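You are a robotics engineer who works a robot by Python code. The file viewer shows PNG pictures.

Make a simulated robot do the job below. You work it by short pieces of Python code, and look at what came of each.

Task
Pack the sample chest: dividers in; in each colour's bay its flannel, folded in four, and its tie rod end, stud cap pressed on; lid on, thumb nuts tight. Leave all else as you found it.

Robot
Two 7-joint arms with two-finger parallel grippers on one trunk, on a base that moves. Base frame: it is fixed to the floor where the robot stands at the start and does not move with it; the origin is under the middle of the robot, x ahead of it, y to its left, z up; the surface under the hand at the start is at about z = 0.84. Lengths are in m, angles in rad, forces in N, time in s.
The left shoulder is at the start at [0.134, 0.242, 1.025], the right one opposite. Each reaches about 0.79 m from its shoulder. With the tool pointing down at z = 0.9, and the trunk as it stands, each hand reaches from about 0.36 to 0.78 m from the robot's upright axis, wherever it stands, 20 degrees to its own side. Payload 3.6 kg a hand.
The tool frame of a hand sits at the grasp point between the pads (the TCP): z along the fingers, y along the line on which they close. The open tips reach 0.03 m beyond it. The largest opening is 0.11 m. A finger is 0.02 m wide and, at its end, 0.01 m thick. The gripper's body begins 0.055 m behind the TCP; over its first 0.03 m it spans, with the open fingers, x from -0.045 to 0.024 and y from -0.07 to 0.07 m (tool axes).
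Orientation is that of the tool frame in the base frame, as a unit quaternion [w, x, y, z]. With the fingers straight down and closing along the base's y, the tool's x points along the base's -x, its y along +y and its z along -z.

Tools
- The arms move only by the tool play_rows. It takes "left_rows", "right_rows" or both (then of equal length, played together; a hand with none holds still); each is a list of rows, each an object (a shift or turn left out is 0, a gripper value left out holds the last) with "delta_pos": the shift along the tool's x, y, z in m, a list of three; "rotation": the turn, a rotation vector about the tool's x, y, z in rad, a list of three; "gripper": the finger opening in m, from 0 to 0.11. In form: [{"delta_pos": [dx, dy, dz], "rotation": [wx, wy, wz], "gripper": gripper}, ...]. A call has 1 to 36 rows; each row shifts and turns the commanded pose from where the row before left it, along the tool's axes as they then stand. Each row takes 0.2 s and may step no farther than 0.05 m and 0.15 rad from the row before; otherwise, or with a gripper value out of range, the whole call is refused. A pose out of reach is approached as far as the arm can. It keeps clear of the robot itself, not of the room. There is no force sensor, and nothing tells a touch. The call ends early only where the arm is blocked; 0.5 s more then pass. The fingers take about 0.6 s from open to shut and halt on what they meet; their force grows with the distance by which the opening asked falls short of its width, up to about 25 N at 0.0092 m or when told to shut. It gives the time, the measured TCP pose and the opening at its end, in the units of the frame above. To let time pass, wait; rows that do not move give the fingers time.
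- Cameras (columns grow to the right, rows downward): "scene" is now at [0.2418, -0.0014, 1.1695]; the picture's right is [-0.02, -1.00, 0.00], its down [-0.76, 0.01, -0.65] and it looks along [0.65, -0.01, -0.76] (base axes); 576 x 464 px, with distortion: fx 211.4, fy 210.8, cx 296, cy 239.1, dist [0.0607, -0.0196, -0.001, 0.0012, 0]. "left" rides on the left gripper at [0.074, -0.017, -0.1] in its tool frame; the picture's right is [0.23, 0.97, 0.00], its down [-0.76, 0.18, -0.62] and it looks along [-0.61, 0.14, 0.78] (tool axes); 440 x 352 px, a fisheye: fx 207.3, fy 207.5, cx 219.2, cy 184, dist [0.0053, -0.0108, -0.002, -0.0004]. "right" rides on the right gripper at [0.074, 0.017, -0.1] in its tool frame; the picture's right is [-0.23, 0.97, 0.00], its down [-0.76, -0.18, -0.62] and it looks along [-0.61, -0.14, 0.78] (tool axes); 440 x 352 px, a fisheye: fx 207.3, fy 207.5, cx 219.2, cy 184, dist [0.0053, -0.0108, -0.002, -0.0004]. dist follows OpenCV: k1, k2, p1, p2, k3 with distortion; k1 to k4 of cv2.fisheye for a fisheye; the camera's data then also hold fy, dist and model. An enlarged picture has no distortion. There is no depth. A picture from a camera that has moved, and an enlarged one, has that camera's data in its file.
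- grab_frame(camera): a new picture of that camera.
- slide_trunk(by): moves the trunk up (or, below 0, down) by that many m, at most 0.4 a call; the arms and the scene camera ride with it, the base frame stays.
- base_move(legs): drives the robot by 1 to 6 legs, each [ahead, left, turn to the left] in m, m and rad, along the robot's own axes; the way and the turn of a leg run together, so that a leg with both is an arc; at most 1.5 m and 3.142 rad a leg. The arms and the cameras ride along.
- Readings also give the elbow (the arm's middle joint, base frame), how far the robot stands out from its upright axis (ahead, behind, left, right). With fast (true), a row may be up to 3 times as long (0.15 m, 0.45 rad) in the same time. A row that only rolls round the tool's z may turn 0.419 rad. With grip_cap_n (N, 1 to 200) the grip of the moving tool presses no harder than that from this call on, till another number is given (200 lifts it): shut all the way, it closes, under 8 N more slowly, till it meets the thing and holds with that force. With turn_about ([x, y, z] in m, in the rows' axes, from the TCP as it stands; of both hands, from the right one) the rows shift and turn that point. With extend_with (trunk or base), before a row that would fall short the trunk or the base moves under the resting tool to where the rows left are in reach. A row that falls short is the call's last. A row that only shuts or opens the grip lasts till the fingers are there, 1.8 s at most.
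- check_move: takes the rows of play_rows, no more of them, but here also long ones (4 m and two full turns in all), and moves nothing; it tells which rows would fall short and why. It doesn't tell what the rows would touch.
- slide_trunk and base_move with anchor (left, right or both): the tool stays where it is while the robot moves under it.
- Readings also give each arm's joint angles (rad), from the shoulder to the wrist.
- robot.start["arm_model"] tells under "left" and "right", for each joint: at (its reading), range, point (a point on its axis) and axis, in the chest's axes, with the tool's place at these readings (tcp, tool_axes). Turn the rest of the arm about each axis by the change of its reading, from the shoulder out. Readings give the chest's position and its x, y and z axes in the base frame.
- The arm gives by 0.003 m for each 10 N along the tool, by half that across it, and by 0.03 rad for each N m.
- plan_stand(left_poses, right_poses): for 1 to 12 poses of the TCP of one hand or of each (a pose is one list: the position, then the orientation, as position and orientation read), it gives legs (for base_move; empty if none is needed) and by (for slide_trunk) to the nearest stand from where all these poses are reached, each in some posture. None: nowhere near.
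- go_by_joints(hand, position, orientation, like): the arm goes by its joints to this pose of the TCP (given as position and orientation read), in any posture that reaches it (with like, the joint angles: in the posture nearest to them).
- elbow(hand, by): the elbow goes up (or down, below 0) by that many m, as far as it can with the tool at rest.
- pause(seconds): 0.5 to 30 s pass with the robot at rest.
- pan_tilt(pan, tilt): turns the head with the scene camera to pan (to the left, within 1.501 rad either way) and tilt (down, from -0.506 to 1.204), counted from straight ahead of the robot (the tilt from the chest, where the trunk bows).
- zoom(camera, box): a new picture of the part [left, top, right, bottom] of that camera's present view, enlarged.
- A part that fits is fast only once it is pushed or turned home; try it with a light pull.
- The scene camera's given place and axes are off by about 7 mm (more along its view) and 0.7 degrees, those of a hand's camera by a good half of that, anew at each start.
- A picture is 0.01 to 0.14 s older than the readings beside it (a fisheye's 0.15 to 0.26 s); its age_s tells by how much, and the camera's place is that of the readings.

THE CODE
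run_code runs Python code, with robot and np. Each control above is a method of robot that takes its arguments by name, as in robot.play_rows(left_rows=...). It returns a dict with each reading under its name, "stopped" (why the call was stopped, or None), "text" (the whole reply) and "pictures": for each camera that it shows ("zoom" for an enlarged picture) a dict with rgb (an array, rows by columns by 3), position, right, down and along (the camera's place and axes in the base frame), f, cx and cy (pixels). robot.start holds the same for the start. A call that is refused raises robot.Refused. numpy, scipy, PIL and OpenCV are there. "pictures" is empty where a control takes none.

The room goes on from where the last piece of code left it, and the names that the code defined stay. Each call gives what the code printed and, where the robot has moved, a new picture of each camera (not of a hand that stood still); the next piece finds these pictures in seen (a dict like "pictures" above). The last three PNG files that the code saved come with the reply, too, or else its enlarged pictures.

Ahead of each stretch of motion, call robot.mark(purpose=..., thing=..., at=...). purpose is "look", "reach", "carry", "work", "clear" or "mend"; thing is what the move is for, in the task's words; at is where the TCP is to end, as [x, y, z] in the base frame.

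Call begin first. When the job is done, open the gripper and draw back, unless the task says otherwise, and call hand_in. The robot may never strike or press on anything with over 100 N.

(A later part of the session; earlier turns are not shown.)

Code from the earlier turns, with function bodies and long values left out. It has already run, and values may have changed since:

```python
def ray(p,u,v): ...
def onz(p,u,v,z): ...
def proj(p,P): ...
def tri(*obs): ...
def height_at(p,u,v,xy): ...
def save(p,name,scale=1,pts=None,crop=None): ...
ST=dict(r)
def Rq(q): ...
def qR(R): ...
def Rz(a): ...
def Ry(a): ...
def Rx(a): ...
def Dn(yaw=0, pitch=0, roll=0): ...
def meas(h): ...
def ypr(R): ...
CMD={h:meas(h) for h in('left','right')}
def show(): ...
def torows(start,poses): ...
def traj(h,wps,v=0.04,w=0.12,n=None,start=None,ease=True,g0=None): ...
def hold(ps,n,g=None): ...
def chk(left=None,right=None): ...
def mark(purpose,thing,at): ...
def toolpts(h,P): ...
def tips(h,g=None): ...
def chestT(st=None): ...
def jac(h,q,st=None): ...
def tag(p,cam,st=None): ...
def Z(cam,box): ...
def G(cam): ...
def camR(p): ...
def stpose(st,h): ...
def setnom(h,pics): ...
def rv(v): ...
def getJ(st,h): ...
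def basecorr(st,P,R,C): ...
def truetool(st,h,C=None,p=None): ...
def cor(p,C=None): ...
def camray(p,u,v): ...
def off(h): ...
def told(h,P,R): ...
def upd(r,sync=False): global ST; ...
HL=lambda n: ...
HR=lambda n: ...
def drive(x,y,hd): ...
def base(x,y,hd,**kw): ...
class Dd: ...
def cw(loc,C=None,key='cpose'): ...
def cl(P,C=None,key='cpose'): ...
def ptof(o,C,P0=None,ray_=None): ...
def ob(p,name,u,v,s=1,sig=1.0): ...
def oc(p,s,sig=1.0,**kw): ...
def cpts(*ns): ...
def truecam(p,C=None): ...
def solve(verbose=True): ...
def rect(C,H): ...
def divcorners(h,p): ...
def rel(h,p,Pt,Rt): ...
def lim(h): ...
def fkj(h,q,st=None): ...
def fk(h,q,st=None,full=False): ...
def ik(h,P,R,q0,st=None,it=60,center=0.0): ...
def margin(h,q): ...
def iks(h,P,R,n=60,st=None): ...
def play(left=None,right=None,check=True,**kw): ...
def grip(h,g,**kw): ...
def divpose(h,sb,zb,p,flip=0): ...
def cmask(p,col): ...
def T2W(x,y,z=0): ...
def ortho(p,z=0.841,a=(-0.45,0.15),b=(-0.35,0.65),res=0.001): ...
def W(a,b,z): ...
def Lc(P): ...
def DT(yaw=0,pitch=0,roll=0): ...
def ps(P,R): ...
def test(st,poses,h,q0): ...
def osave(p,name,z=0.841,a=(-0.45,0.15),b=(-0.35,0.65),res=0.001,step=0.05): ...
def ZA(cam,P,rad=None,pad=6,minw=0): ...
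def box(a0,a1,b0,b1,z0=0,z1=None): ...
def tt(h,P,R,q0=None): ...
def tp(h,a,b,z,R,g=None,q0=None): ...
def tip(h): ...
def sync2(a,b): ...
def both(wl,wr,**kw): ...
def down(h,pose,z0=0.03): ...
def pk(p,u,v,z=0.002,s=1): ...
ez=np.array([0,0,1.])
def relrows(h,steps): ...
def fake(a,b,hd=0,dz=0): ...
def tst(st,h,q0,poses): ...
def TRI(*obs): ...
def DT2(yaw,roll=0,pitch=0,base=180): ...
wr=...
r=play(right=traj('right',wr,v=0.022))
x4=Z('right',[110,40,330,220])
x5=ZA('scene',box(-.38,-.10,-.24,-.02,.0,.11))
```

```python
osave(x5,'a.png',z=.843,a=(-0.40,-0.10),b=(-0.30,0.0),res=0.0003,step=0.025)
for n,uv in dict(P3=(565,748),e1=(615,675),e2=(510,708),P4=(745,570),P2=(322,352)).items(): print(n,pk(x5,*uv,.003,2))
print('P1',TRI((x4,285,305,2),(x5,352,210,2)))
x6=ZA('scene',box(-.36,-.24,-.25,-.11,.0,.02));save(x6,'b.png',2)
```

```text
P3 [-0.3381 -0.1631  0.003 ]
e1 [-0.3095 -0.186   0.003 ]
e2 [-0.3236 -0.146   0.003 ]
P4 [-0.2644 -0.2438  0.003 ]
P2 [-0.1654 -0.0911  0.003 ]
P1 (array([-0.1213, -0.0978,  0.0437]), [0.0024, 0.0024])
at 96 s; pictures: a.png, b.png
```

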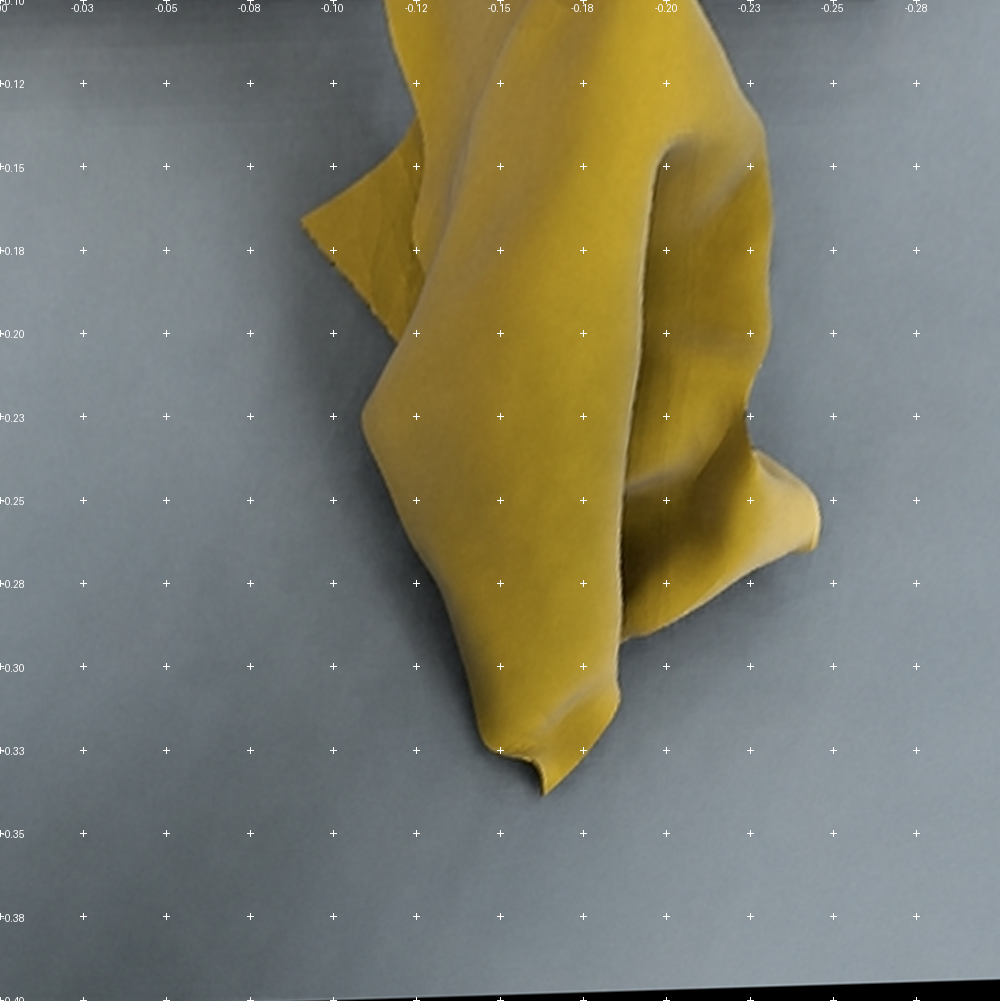

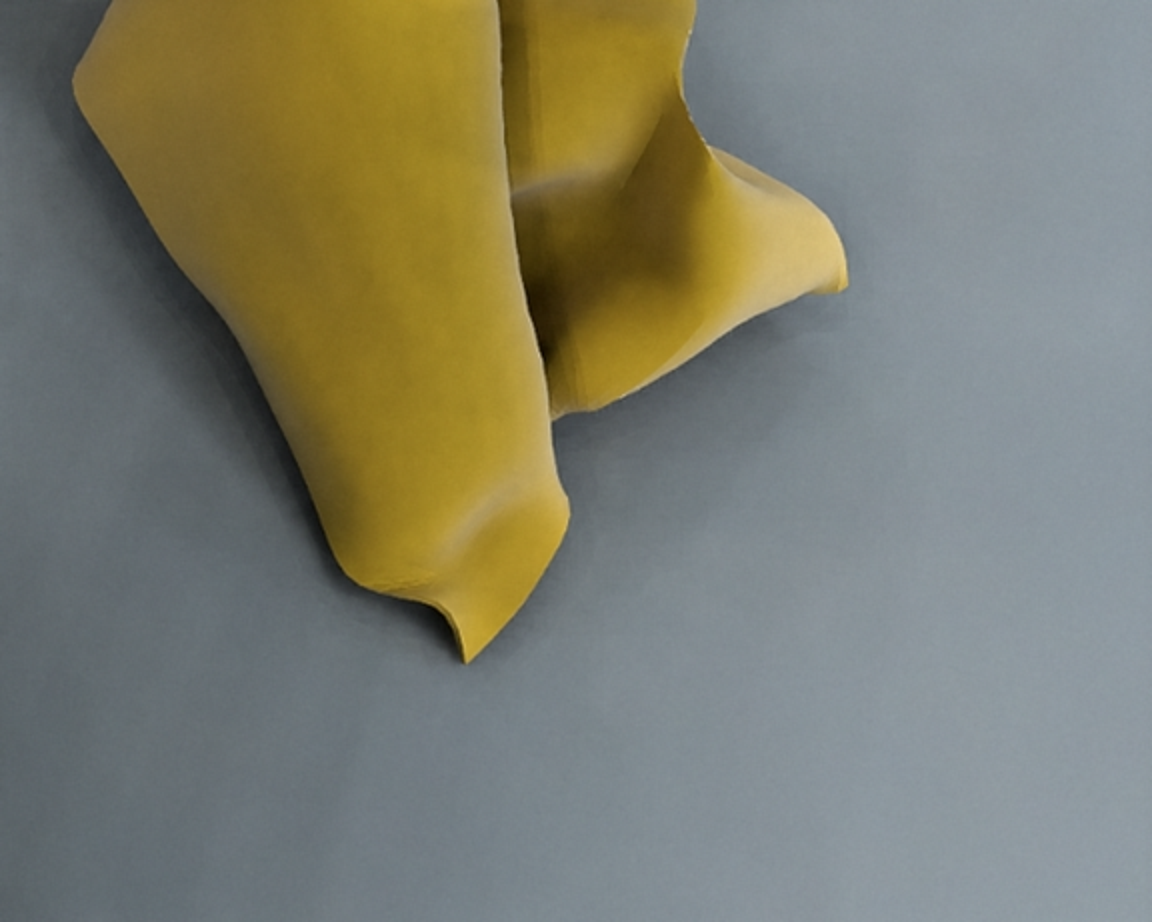

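```python
t=traj('right',[tp('right',-.145,-.145,.07,DT(180))[:2],tp('right',-.14,-.16,.035,DT(180))[:2]],v=0.025)
t+=hold(t,2,0.035)
t2=traj('right',[(t[-1][0]+ez*.05,None),(W(-.20,-.30,.16),DT(150))],start=t[-1][:2],g0=0.035)
gl=tp('left',-.326,-.161,-.001,DT(-90),0.034)
tl=traj('left',[(W(-.32,.0,.14),DT(-88),0.034),(gl[0]+ez*.04,gl[1],0.034)])
tl=[(CMD['left'][0],CMD['left'][1],None)]*5+tl
mark('mend','yellow flannel',gl[0])
r=play(left=tl,right=t+t2);show()
x4=Z('left',[110,40,330,220]);save(x4,'b.png',2)
x5=ZA('scene',box(-.38,-.10,-.27,-.02,.0,.03));osave(x5,'c.png',z=.843,a=(-0.40,-0.10),b=(-0.30,0.0),res=0.0003,step=0.025)
osave(x4,'a.png',z=.843,a=(-0.40,-0.25),b=(-0.25,-0.1),res=0.0002,step=0.025)
```

```text
left [0.2841 0.3964 0.9092] ypr [-84.7   0.    0.2] open 0.0344 cmd-meas [ 0.0021 -0.0013  0.0004] q [1.59, -0.34, -1.705, 1.339, 2.007, -1.752, 0.634]
right [0.4259 0.2695 1.001 ] ypr [155.4   0.   -0.1] open 0.0347 cmd-meas [-0.0007  0.0009 -0.0012] q [1.829, 1.068, -1.66, 1.848, -2.129, 1.892, 0.723]
t 100.3 base [-0.0862, 0.5294, 0.123] trunk [-0.294, 0.47] stopped None
at 100 s; pictures: scene, right, left, b.png, c.png, a.png
```

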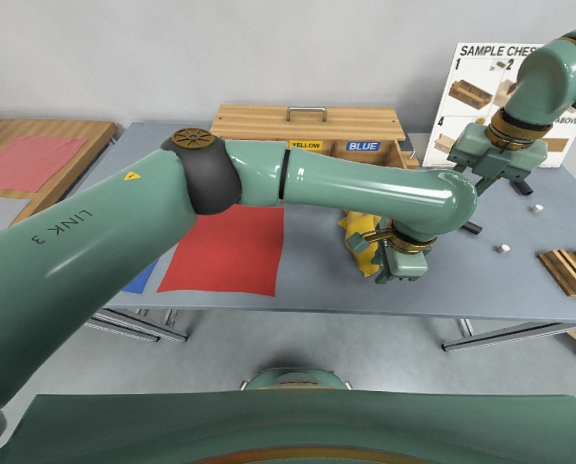

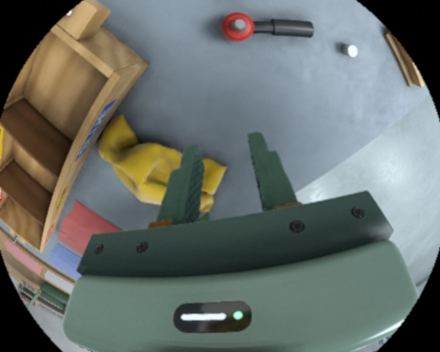

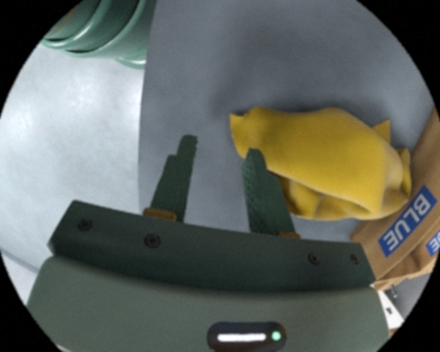

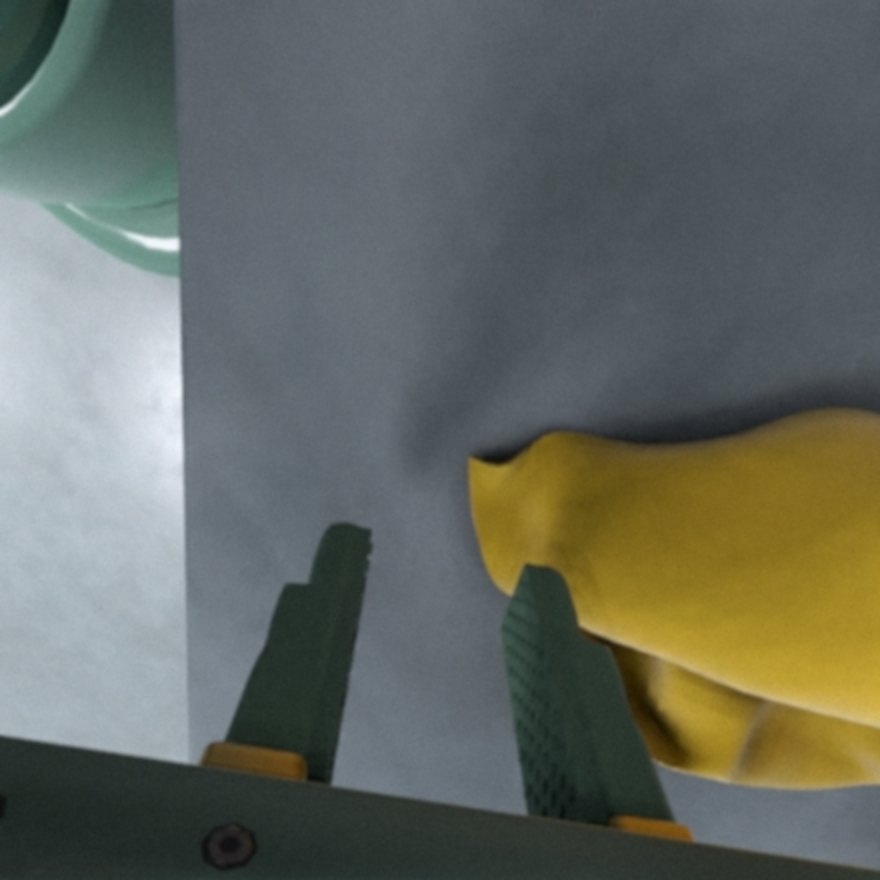

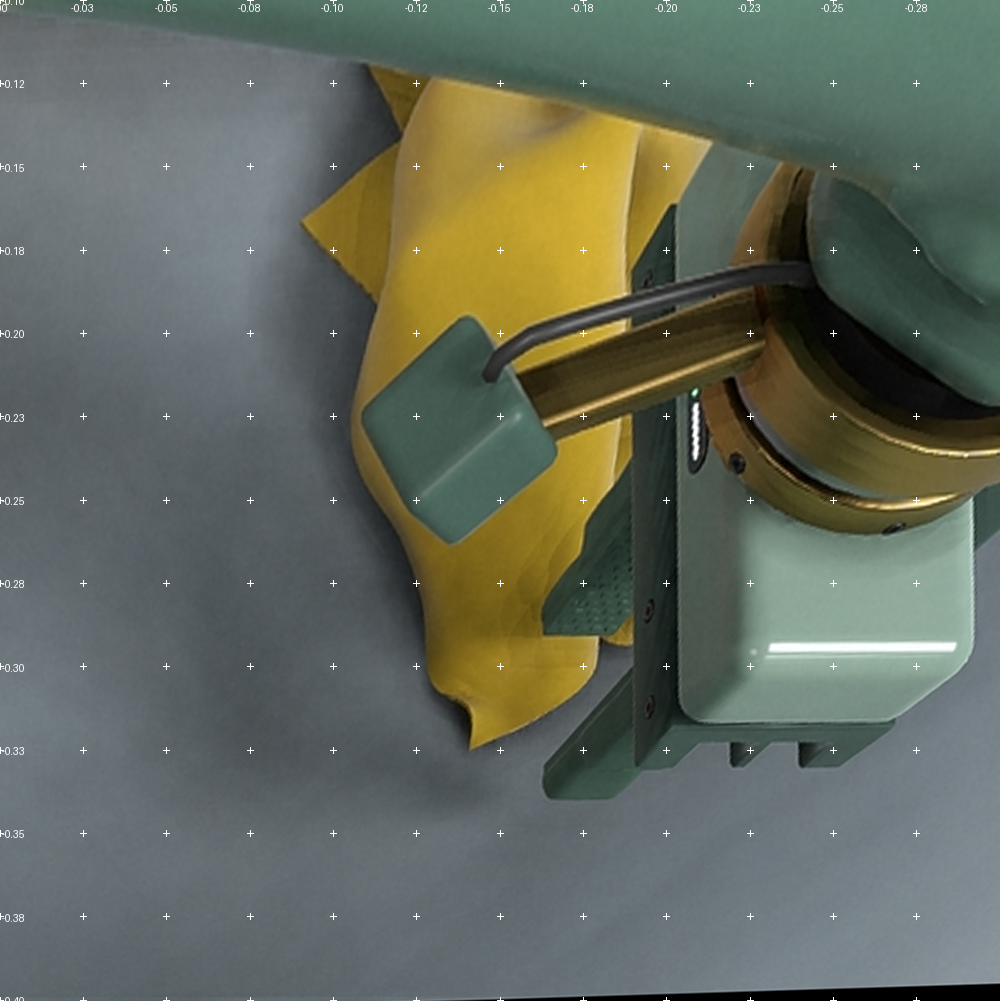

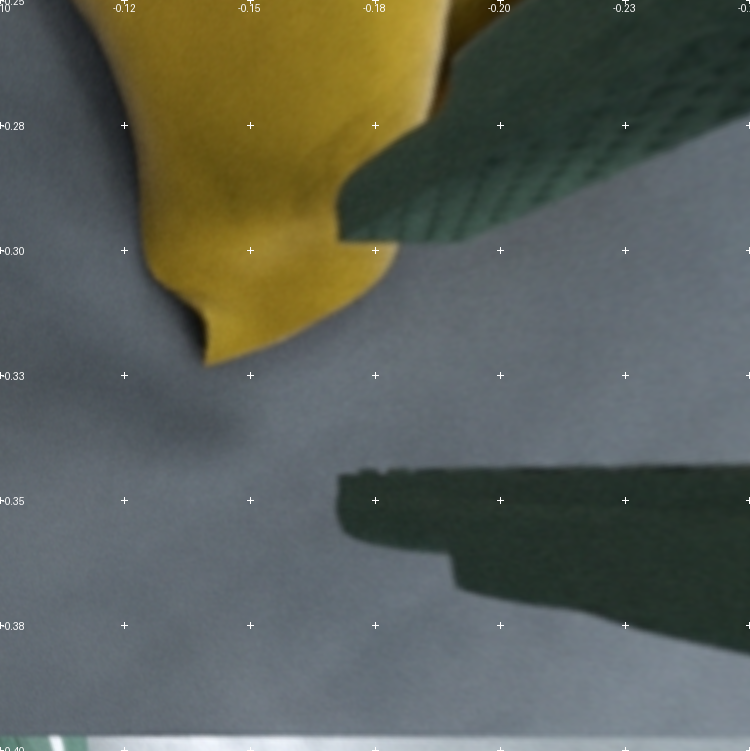

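```python
gl=tp('left',-.311,-.147,-.001,DT(-68),0.032)
mark('mend','yellow flannel',gl[0])
r=play(left=traj('left',[(gl[0]+ez*.018,gl[1],.032)],ease=False,w=.14)+[(gl[0]+ez*z,gl[1],.032) for z in(.006,.001,0)])
r=play(left=[(gl[0],gl[1],g) for g in(.016,0,0)],check=False);show();print(tip('left'))
if ST['left_opening']>0.0012:
    wl=[tp('left',-.315,-.125,.04,DT(-75))[:2],tp('left',-.32,-.06,.10,DT(-90))[:2],tp('left',-.32,.0,.125,DT(-90))[:2]]
    mark('mend','yellow flannel',wl[-1][0])
    r=play(left=traj('left',wl,v=0.028));show()
x4=G('right');save(x4,'b.png',2)
x5=ZA('scene',box(-.38,-.10,-.27,.02,.0,.1));save(x5,'c.png',2)
```

```text
left [0.2984 0.4116 0.8729] ypr [-63.    0.3   0.2] open 0.0077 cmd-meas [ 0.0014 -0.0012 -0.0034] q [1.553, -0.305, -1.782, 1.312, 1.939, -1.641, 0.918]
right [0.4256 0.2695 1.0012] ypr [155.4   0.   -0.1] open 0.0347 cmd-meas [-0.0004  0.0009 -0.0014] q [1.829, 1.068, -1.66, 1.848, -2.129, 1.892, 0.723]
t 107.7 base [-0.0862, 0.5294, 0.123] trunk [-0.294, 0.47] stopped None
[-0.311  -0.1456  0.0024]
left [0.2769 0.5572 0.9965] ypr [-84.9  -0.2   0. ] open 0.0019 cmd-meas [ 0.0011 -0.001  -0.0012] q [1.81, 0.188, -1.62, 1.944, 2.211, -1.827, 0.723]
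right [0.4255 0.2693 1.0005] ypr [155.4   0.   -0.1] open 0.0347 cmd-meas [-0.0003  0.0011 -0.0007] q [1.829, 1.07, -1.66, 1.85, -2.129, 1.892, 0.723]
t 110.0 base [-0.0862, 0.5294, 0.123] trunk [-0.294, 0.47] stopped None
at 110 s; pictures: scene, left, b.png, c.png
```

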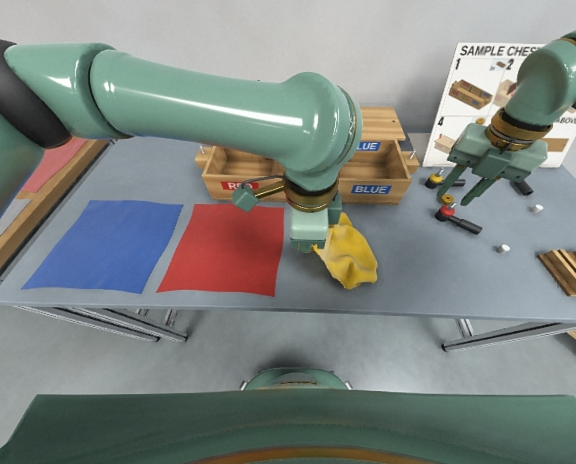

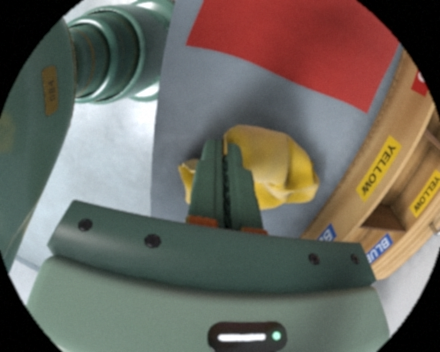

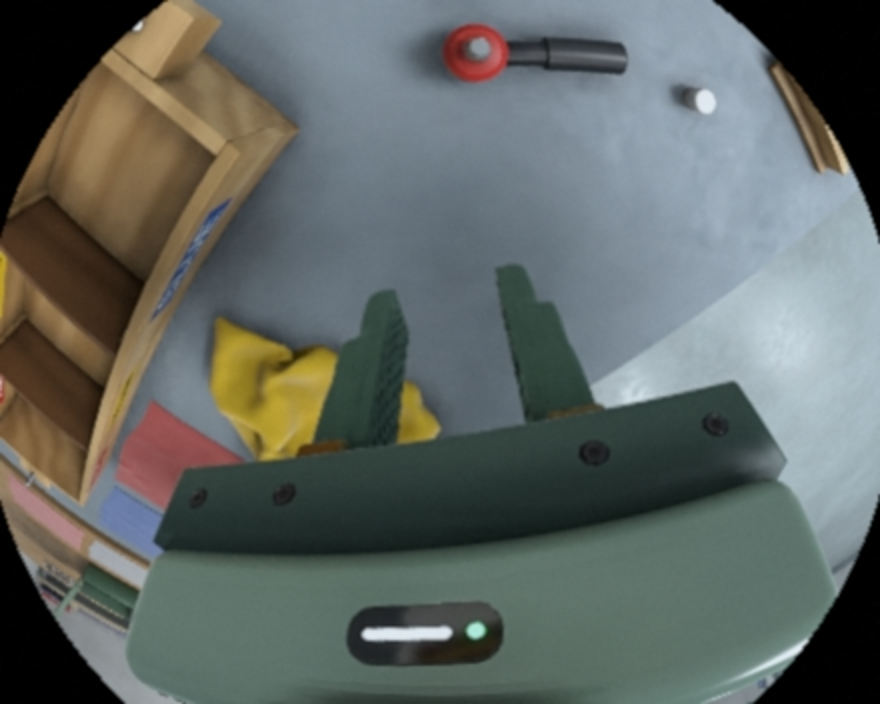

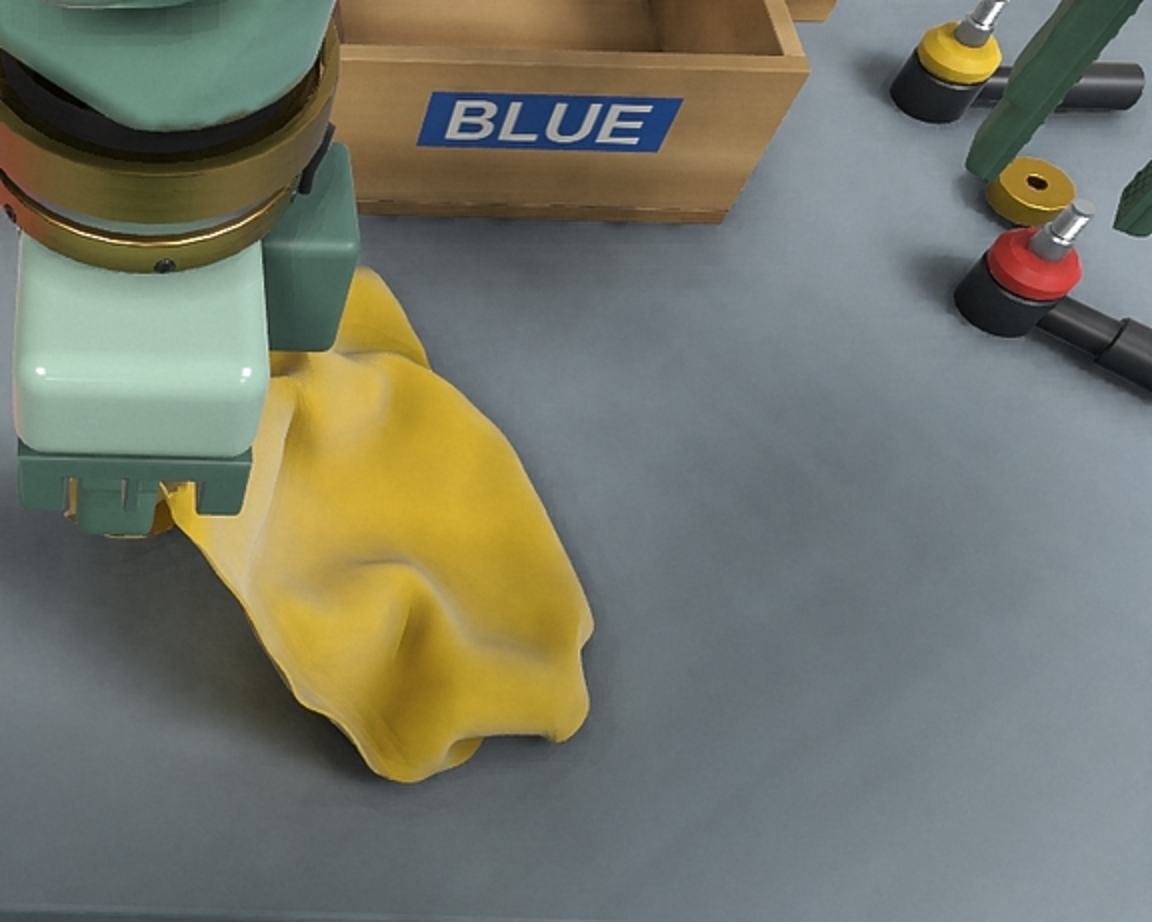

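```python
wl=[tp('left',-.29,-.04,.22,DT(-90))[:2],tp('left',-.23,-.08,.315,DT(-90))[:2]]
mark('mend','yellow flannel',wl[-1][0])
r=play(left=traj('left',wl,v=0.028));show()
x4=Z('left',[130,60,320,220]);save(x4,'a.png',2)
x6=G('right');save(x6,'b.png',2)
x5=ZA('scene',box(-.33,-.13,-.19,.02,.0,.3));save(x5,'c.png',2)
```

```text
left [0.3732 0.4843 1.1851] ypr [-84.8  -0.3  -0.1] open 0.0019 cmd-meas [ 0.0013  0.001  -0.0005] q [2.168, -0.166, -1.504, 1.075, 2.747, -2.21, 0.476]
right [0.4255 0.2695 1.0005] ypr [155.4   0.   -0.1] open 0.0347 cmd-meas [-0.0003  0.0009 -0.0007] q [1.827, 1.07, -1.66, 1.85, -2.129, 1.89, 0.723]
t 112.6 base [-0.0862, 0.5294, 0.123] trunk [-0.294, 0.47] stopped None
at 114 s; pictures: scene, left, a.png, b.png, c.png
```

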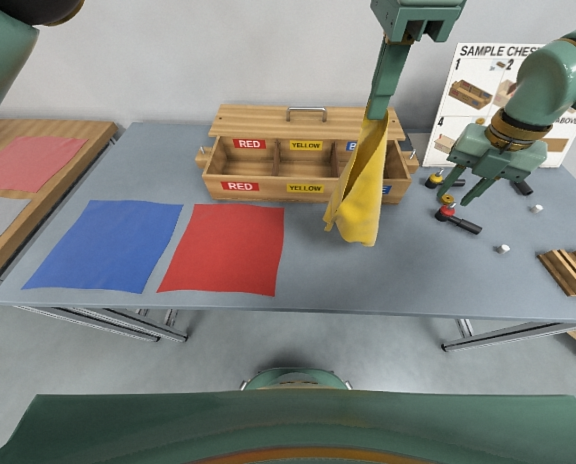

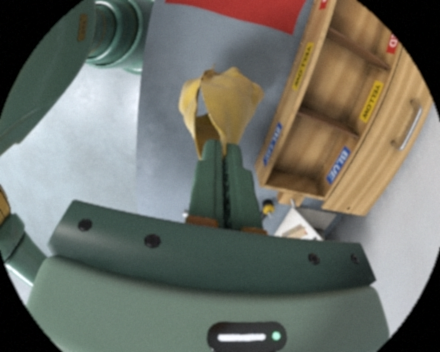

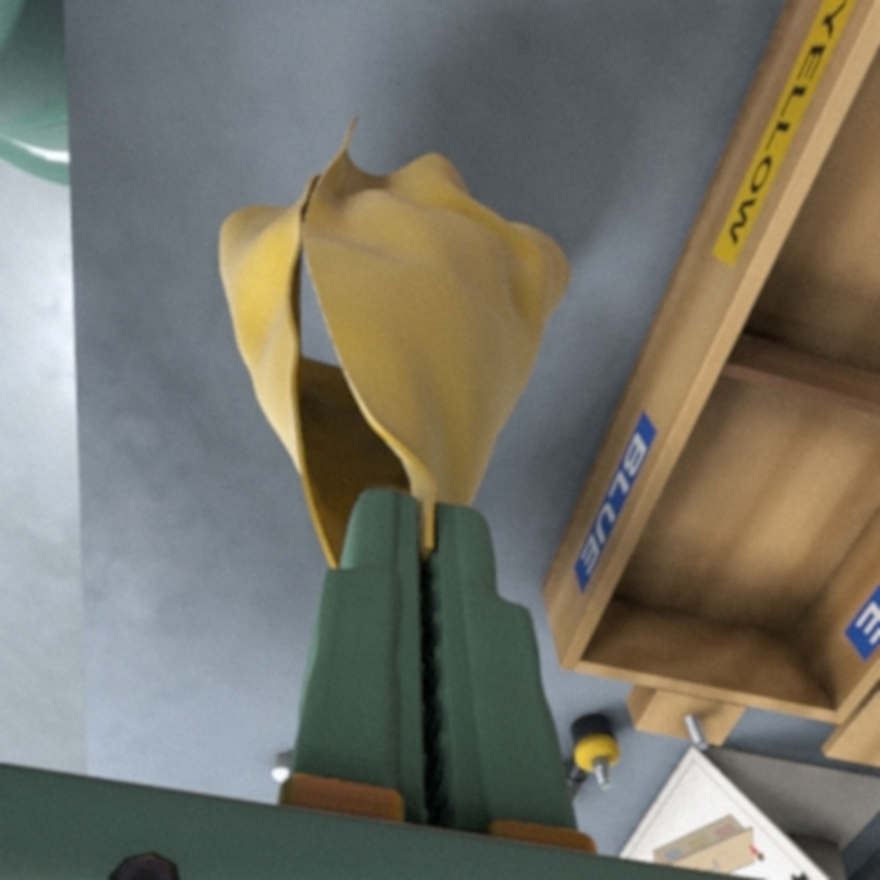

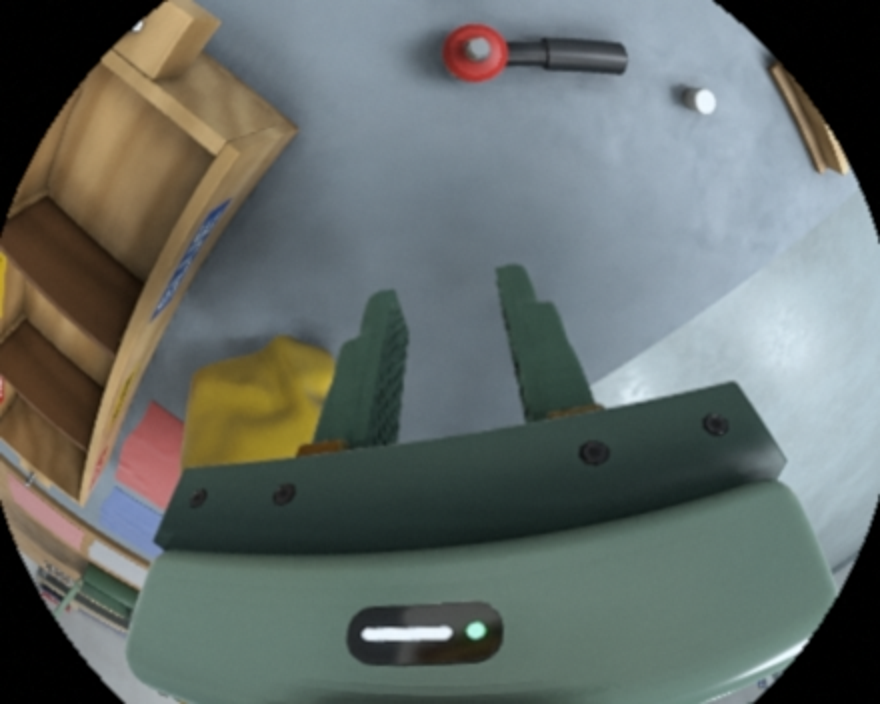

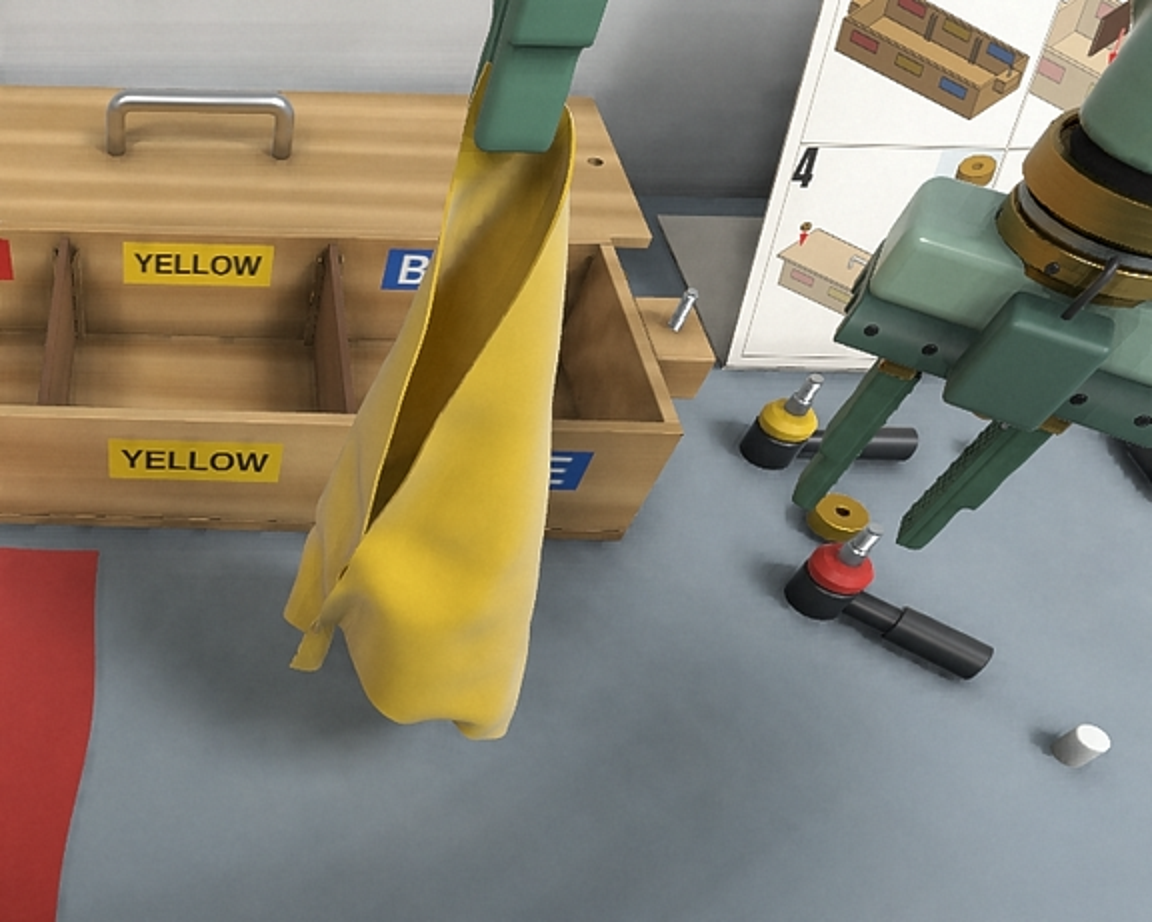

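```python
x5=Z('scene',[312,185,382,250]);save(x5,'a.png',2)
x4=Z('left',[170,55,240,125]);save(x4,'b.png',2)
```

```text
at 116 s; pictures: a.png, b.png
```

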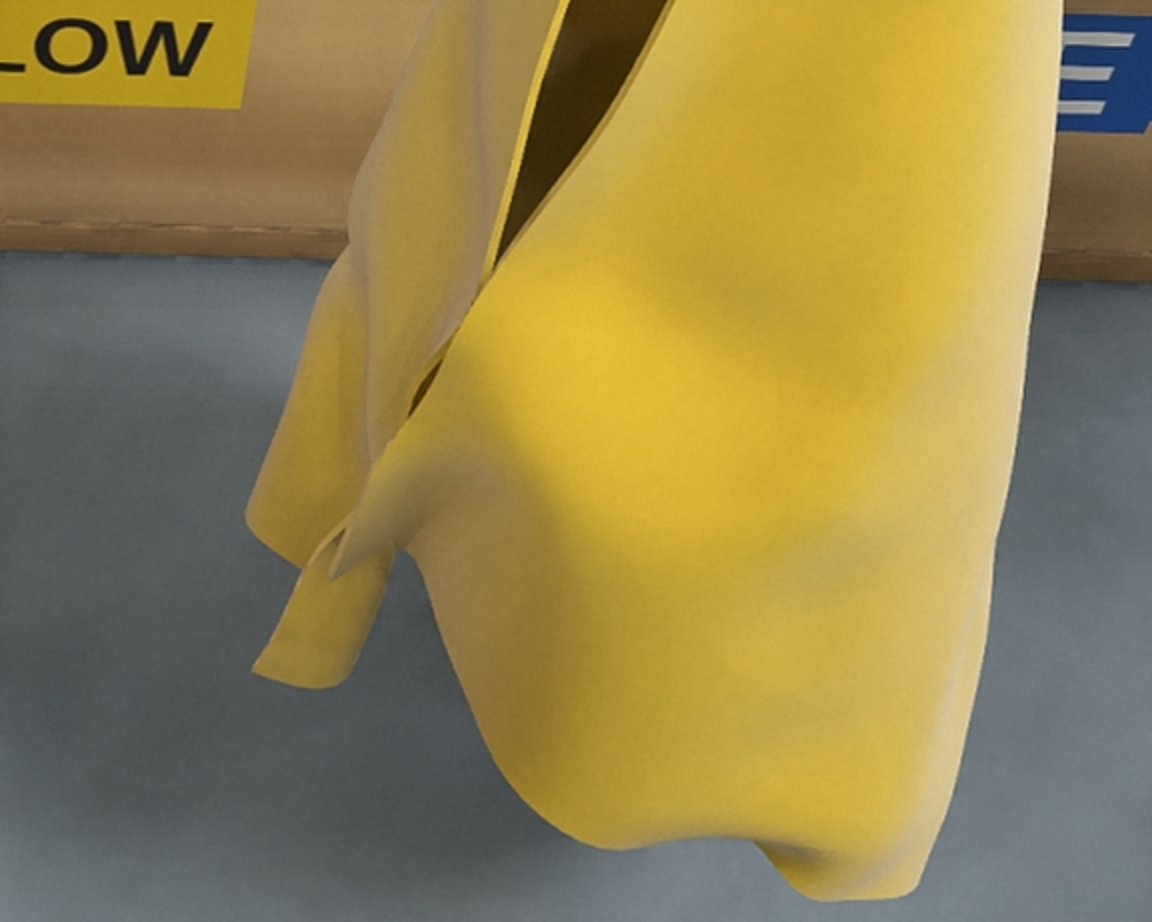

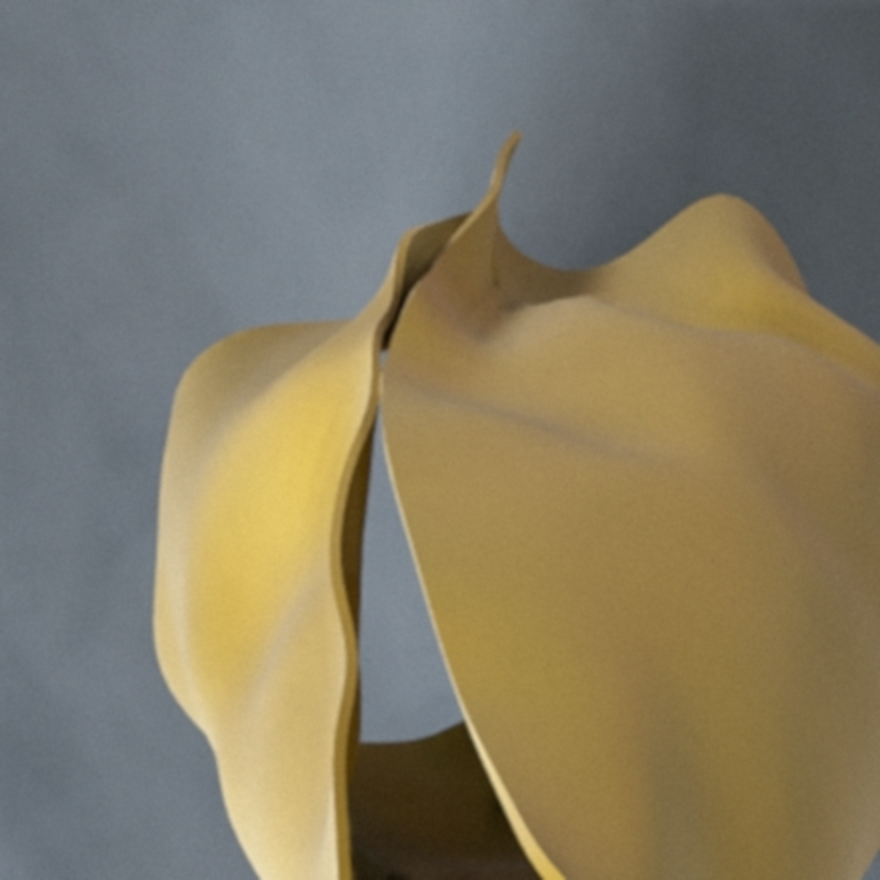

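```python
print('P1',TRI((x4,518,131,2),(x5,252,672,2)));print('P4',TRI((x4,470,213,2),(x5,332,578,2)))
print('meet',TRI((x4,382,380,2),(x5,470,315,2)));print('pleat',TRI((x4,725,195,2),(x5,246,515,2)))
print('nearbulge',TRI((x4,160,620,2),(x5,620,848,2)),tip('left'))
x7=Z('right',[70,150,190,250]);save(x7,'a.png',2)
```

```text
P1 (array([-0.2548, -0.0411,  0.0808]), [0.0001, 0.0001])
P4 (array([-0.2588, -0.0493,  0.1111]), [0.0001, 0.0001])
meet (array([-0.2635, -0.0595,  0.1744]), [0.0015, 0.0015])
pleat (array([-0.222 , -0.0418,  0.0785]), [0.0, 0.0])
nearbulge (array([-0.2969, -0.1026,  0.1044]), [0.0136, 0.0136]) [-0.2305 -0.0804  0.3156]
at 116 s; pictures: a.png
```

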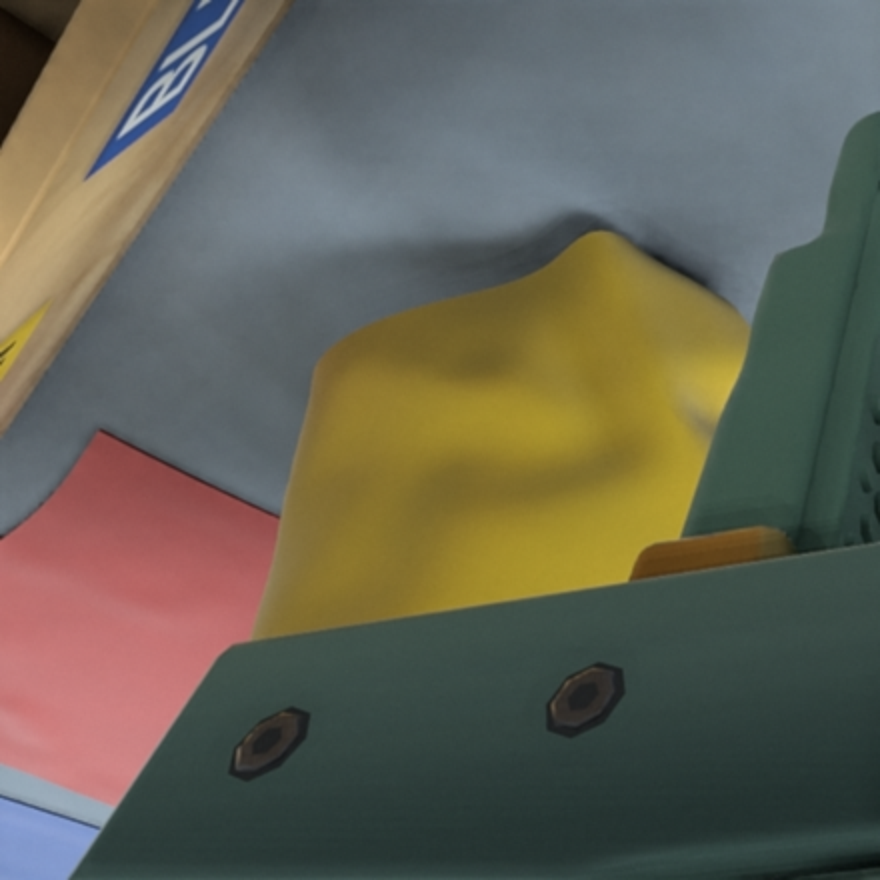

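```python
wl=[tp('left',-.26,-.13,.325,DT(-135))[:2],tp('left',-.30,-.17,.315,DT(-180))[:2],tp('left',-.30,-.10,.23,DT(-180))[:2],tp('left',-.30,-.02,.14,DT(-180))[:2],tp('left',-.30,.045,.10,DT(-180))[:2]]
mark('mend','yellow flannel',wl[-1][0])
r=play(left=traj('left',wl,v=0.028,w=.13));show()
x4=G('left');save(x4,'a.png',2)
x6=G('right');save(x6,'b.png',2)
x5=ZA('scene',box(-.40,-.16,-.3,.05,.0,.05));save(x5,'c.png',2)
```

```text
left [0.293  0.6037 0.9714] ypr [-174.8    0.1    0.2] open 0.0019 cmd-meas [ 0.0011 -0.0005 -0.0011] q [1.859, 0.323, -1.763, 1.988, 2.126, -1.653, -1.03]
right [0.4255 0.2693 1.0005] ypr [155.4   0.   -0.1] open 0.0347 cmd-meas [-0.0003  0.0011 -0.0007] q [1.826, 1.07, -1.66, 1.848, -2.129, 1.888, 0.724]
t 121.8 base [-0.0862, 0.5294, 0.123] trunk [-0.294, 0.47] stopped None
at 122 s; pictures: scene, left, a.png, b.png, c.png
```

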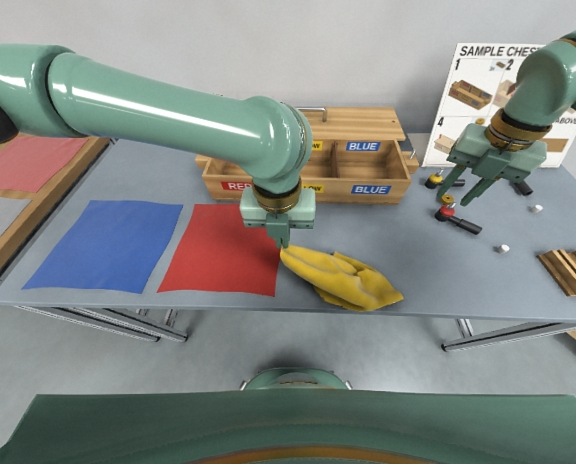

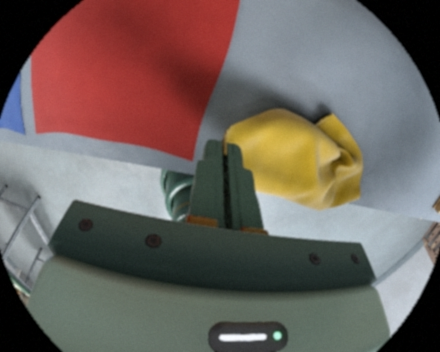

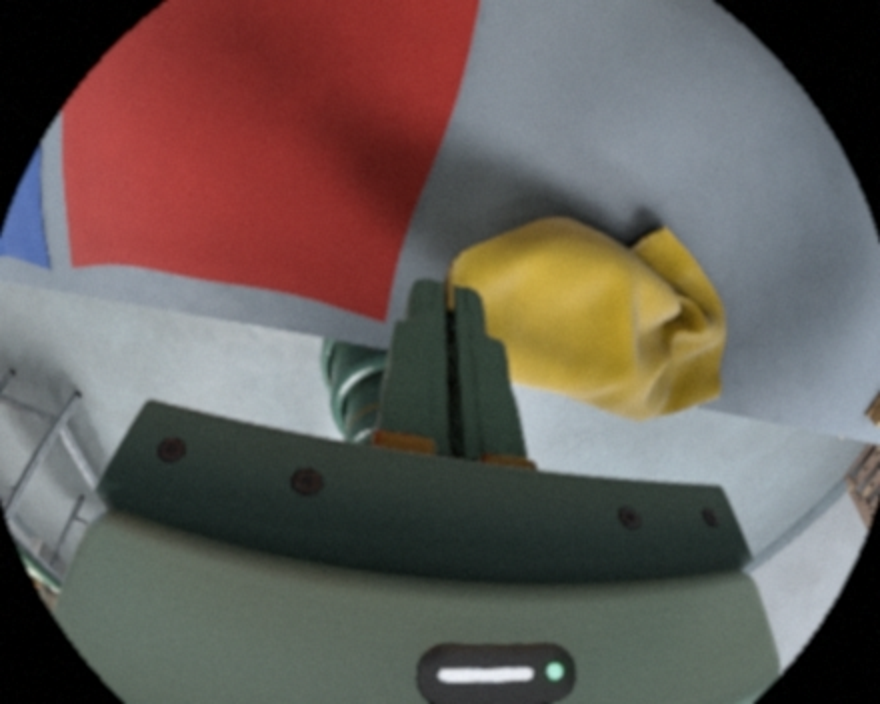

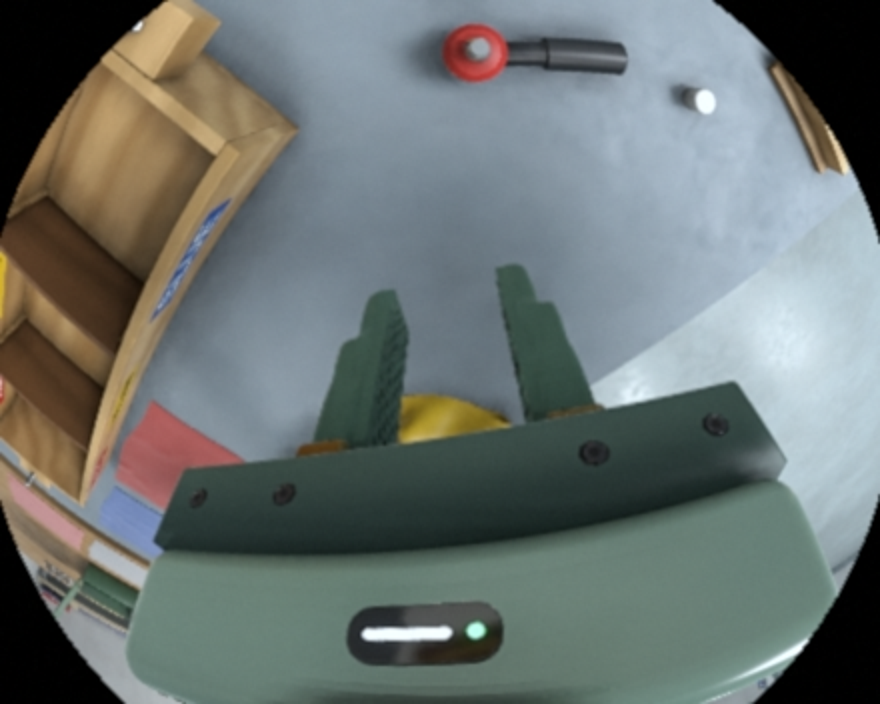

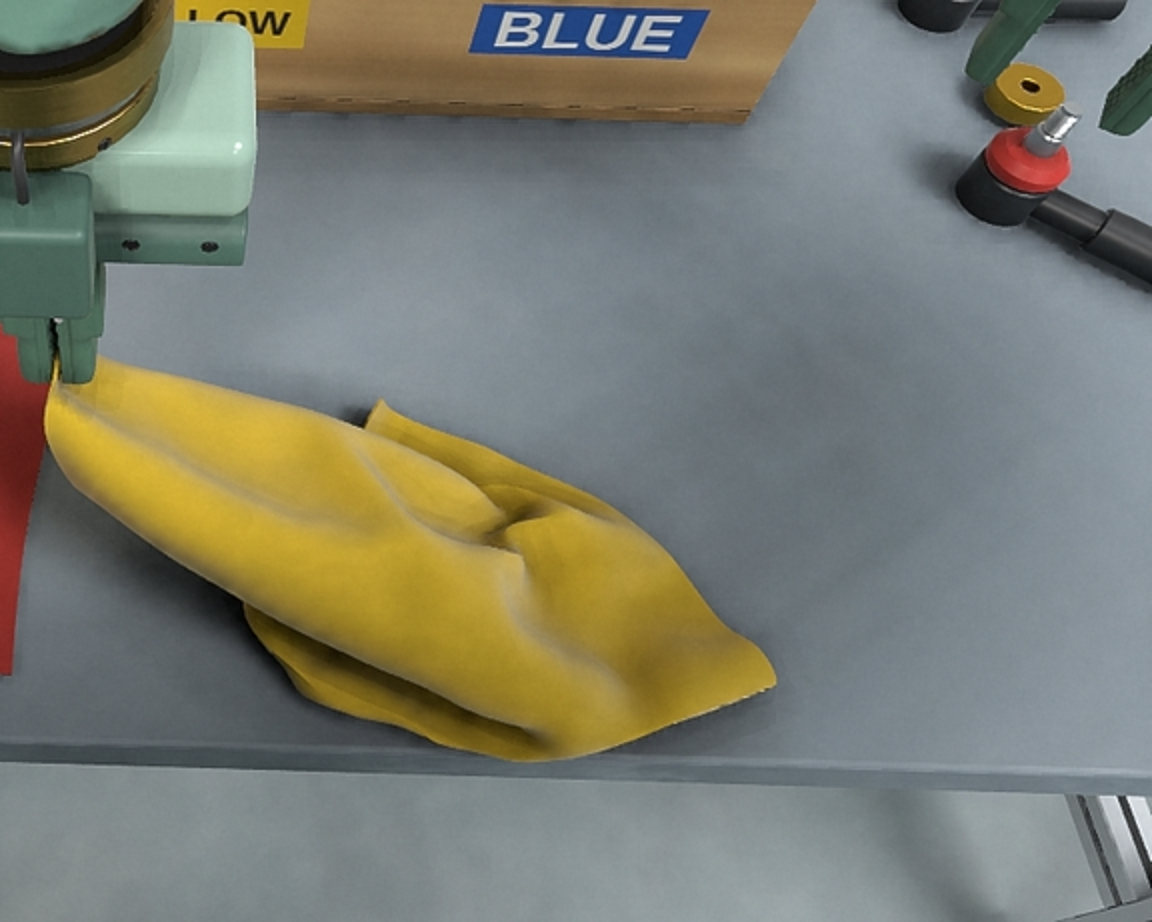

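```python
x6=ZA('scene',box(-.34,-.22,-.2,-.04,.0,.02));save(x6,'a.png',2)
x4=Z('left',[295,95,375,175]);save(x4,'b.png',2)
osave(x5,'c.png',z=.843,a=(-0.42,-0.2),b=(-0.28,0.02),res=0.0003,step=0.02)
```

```text
at 122 s; pictures: a.png, b.png, c.png
```

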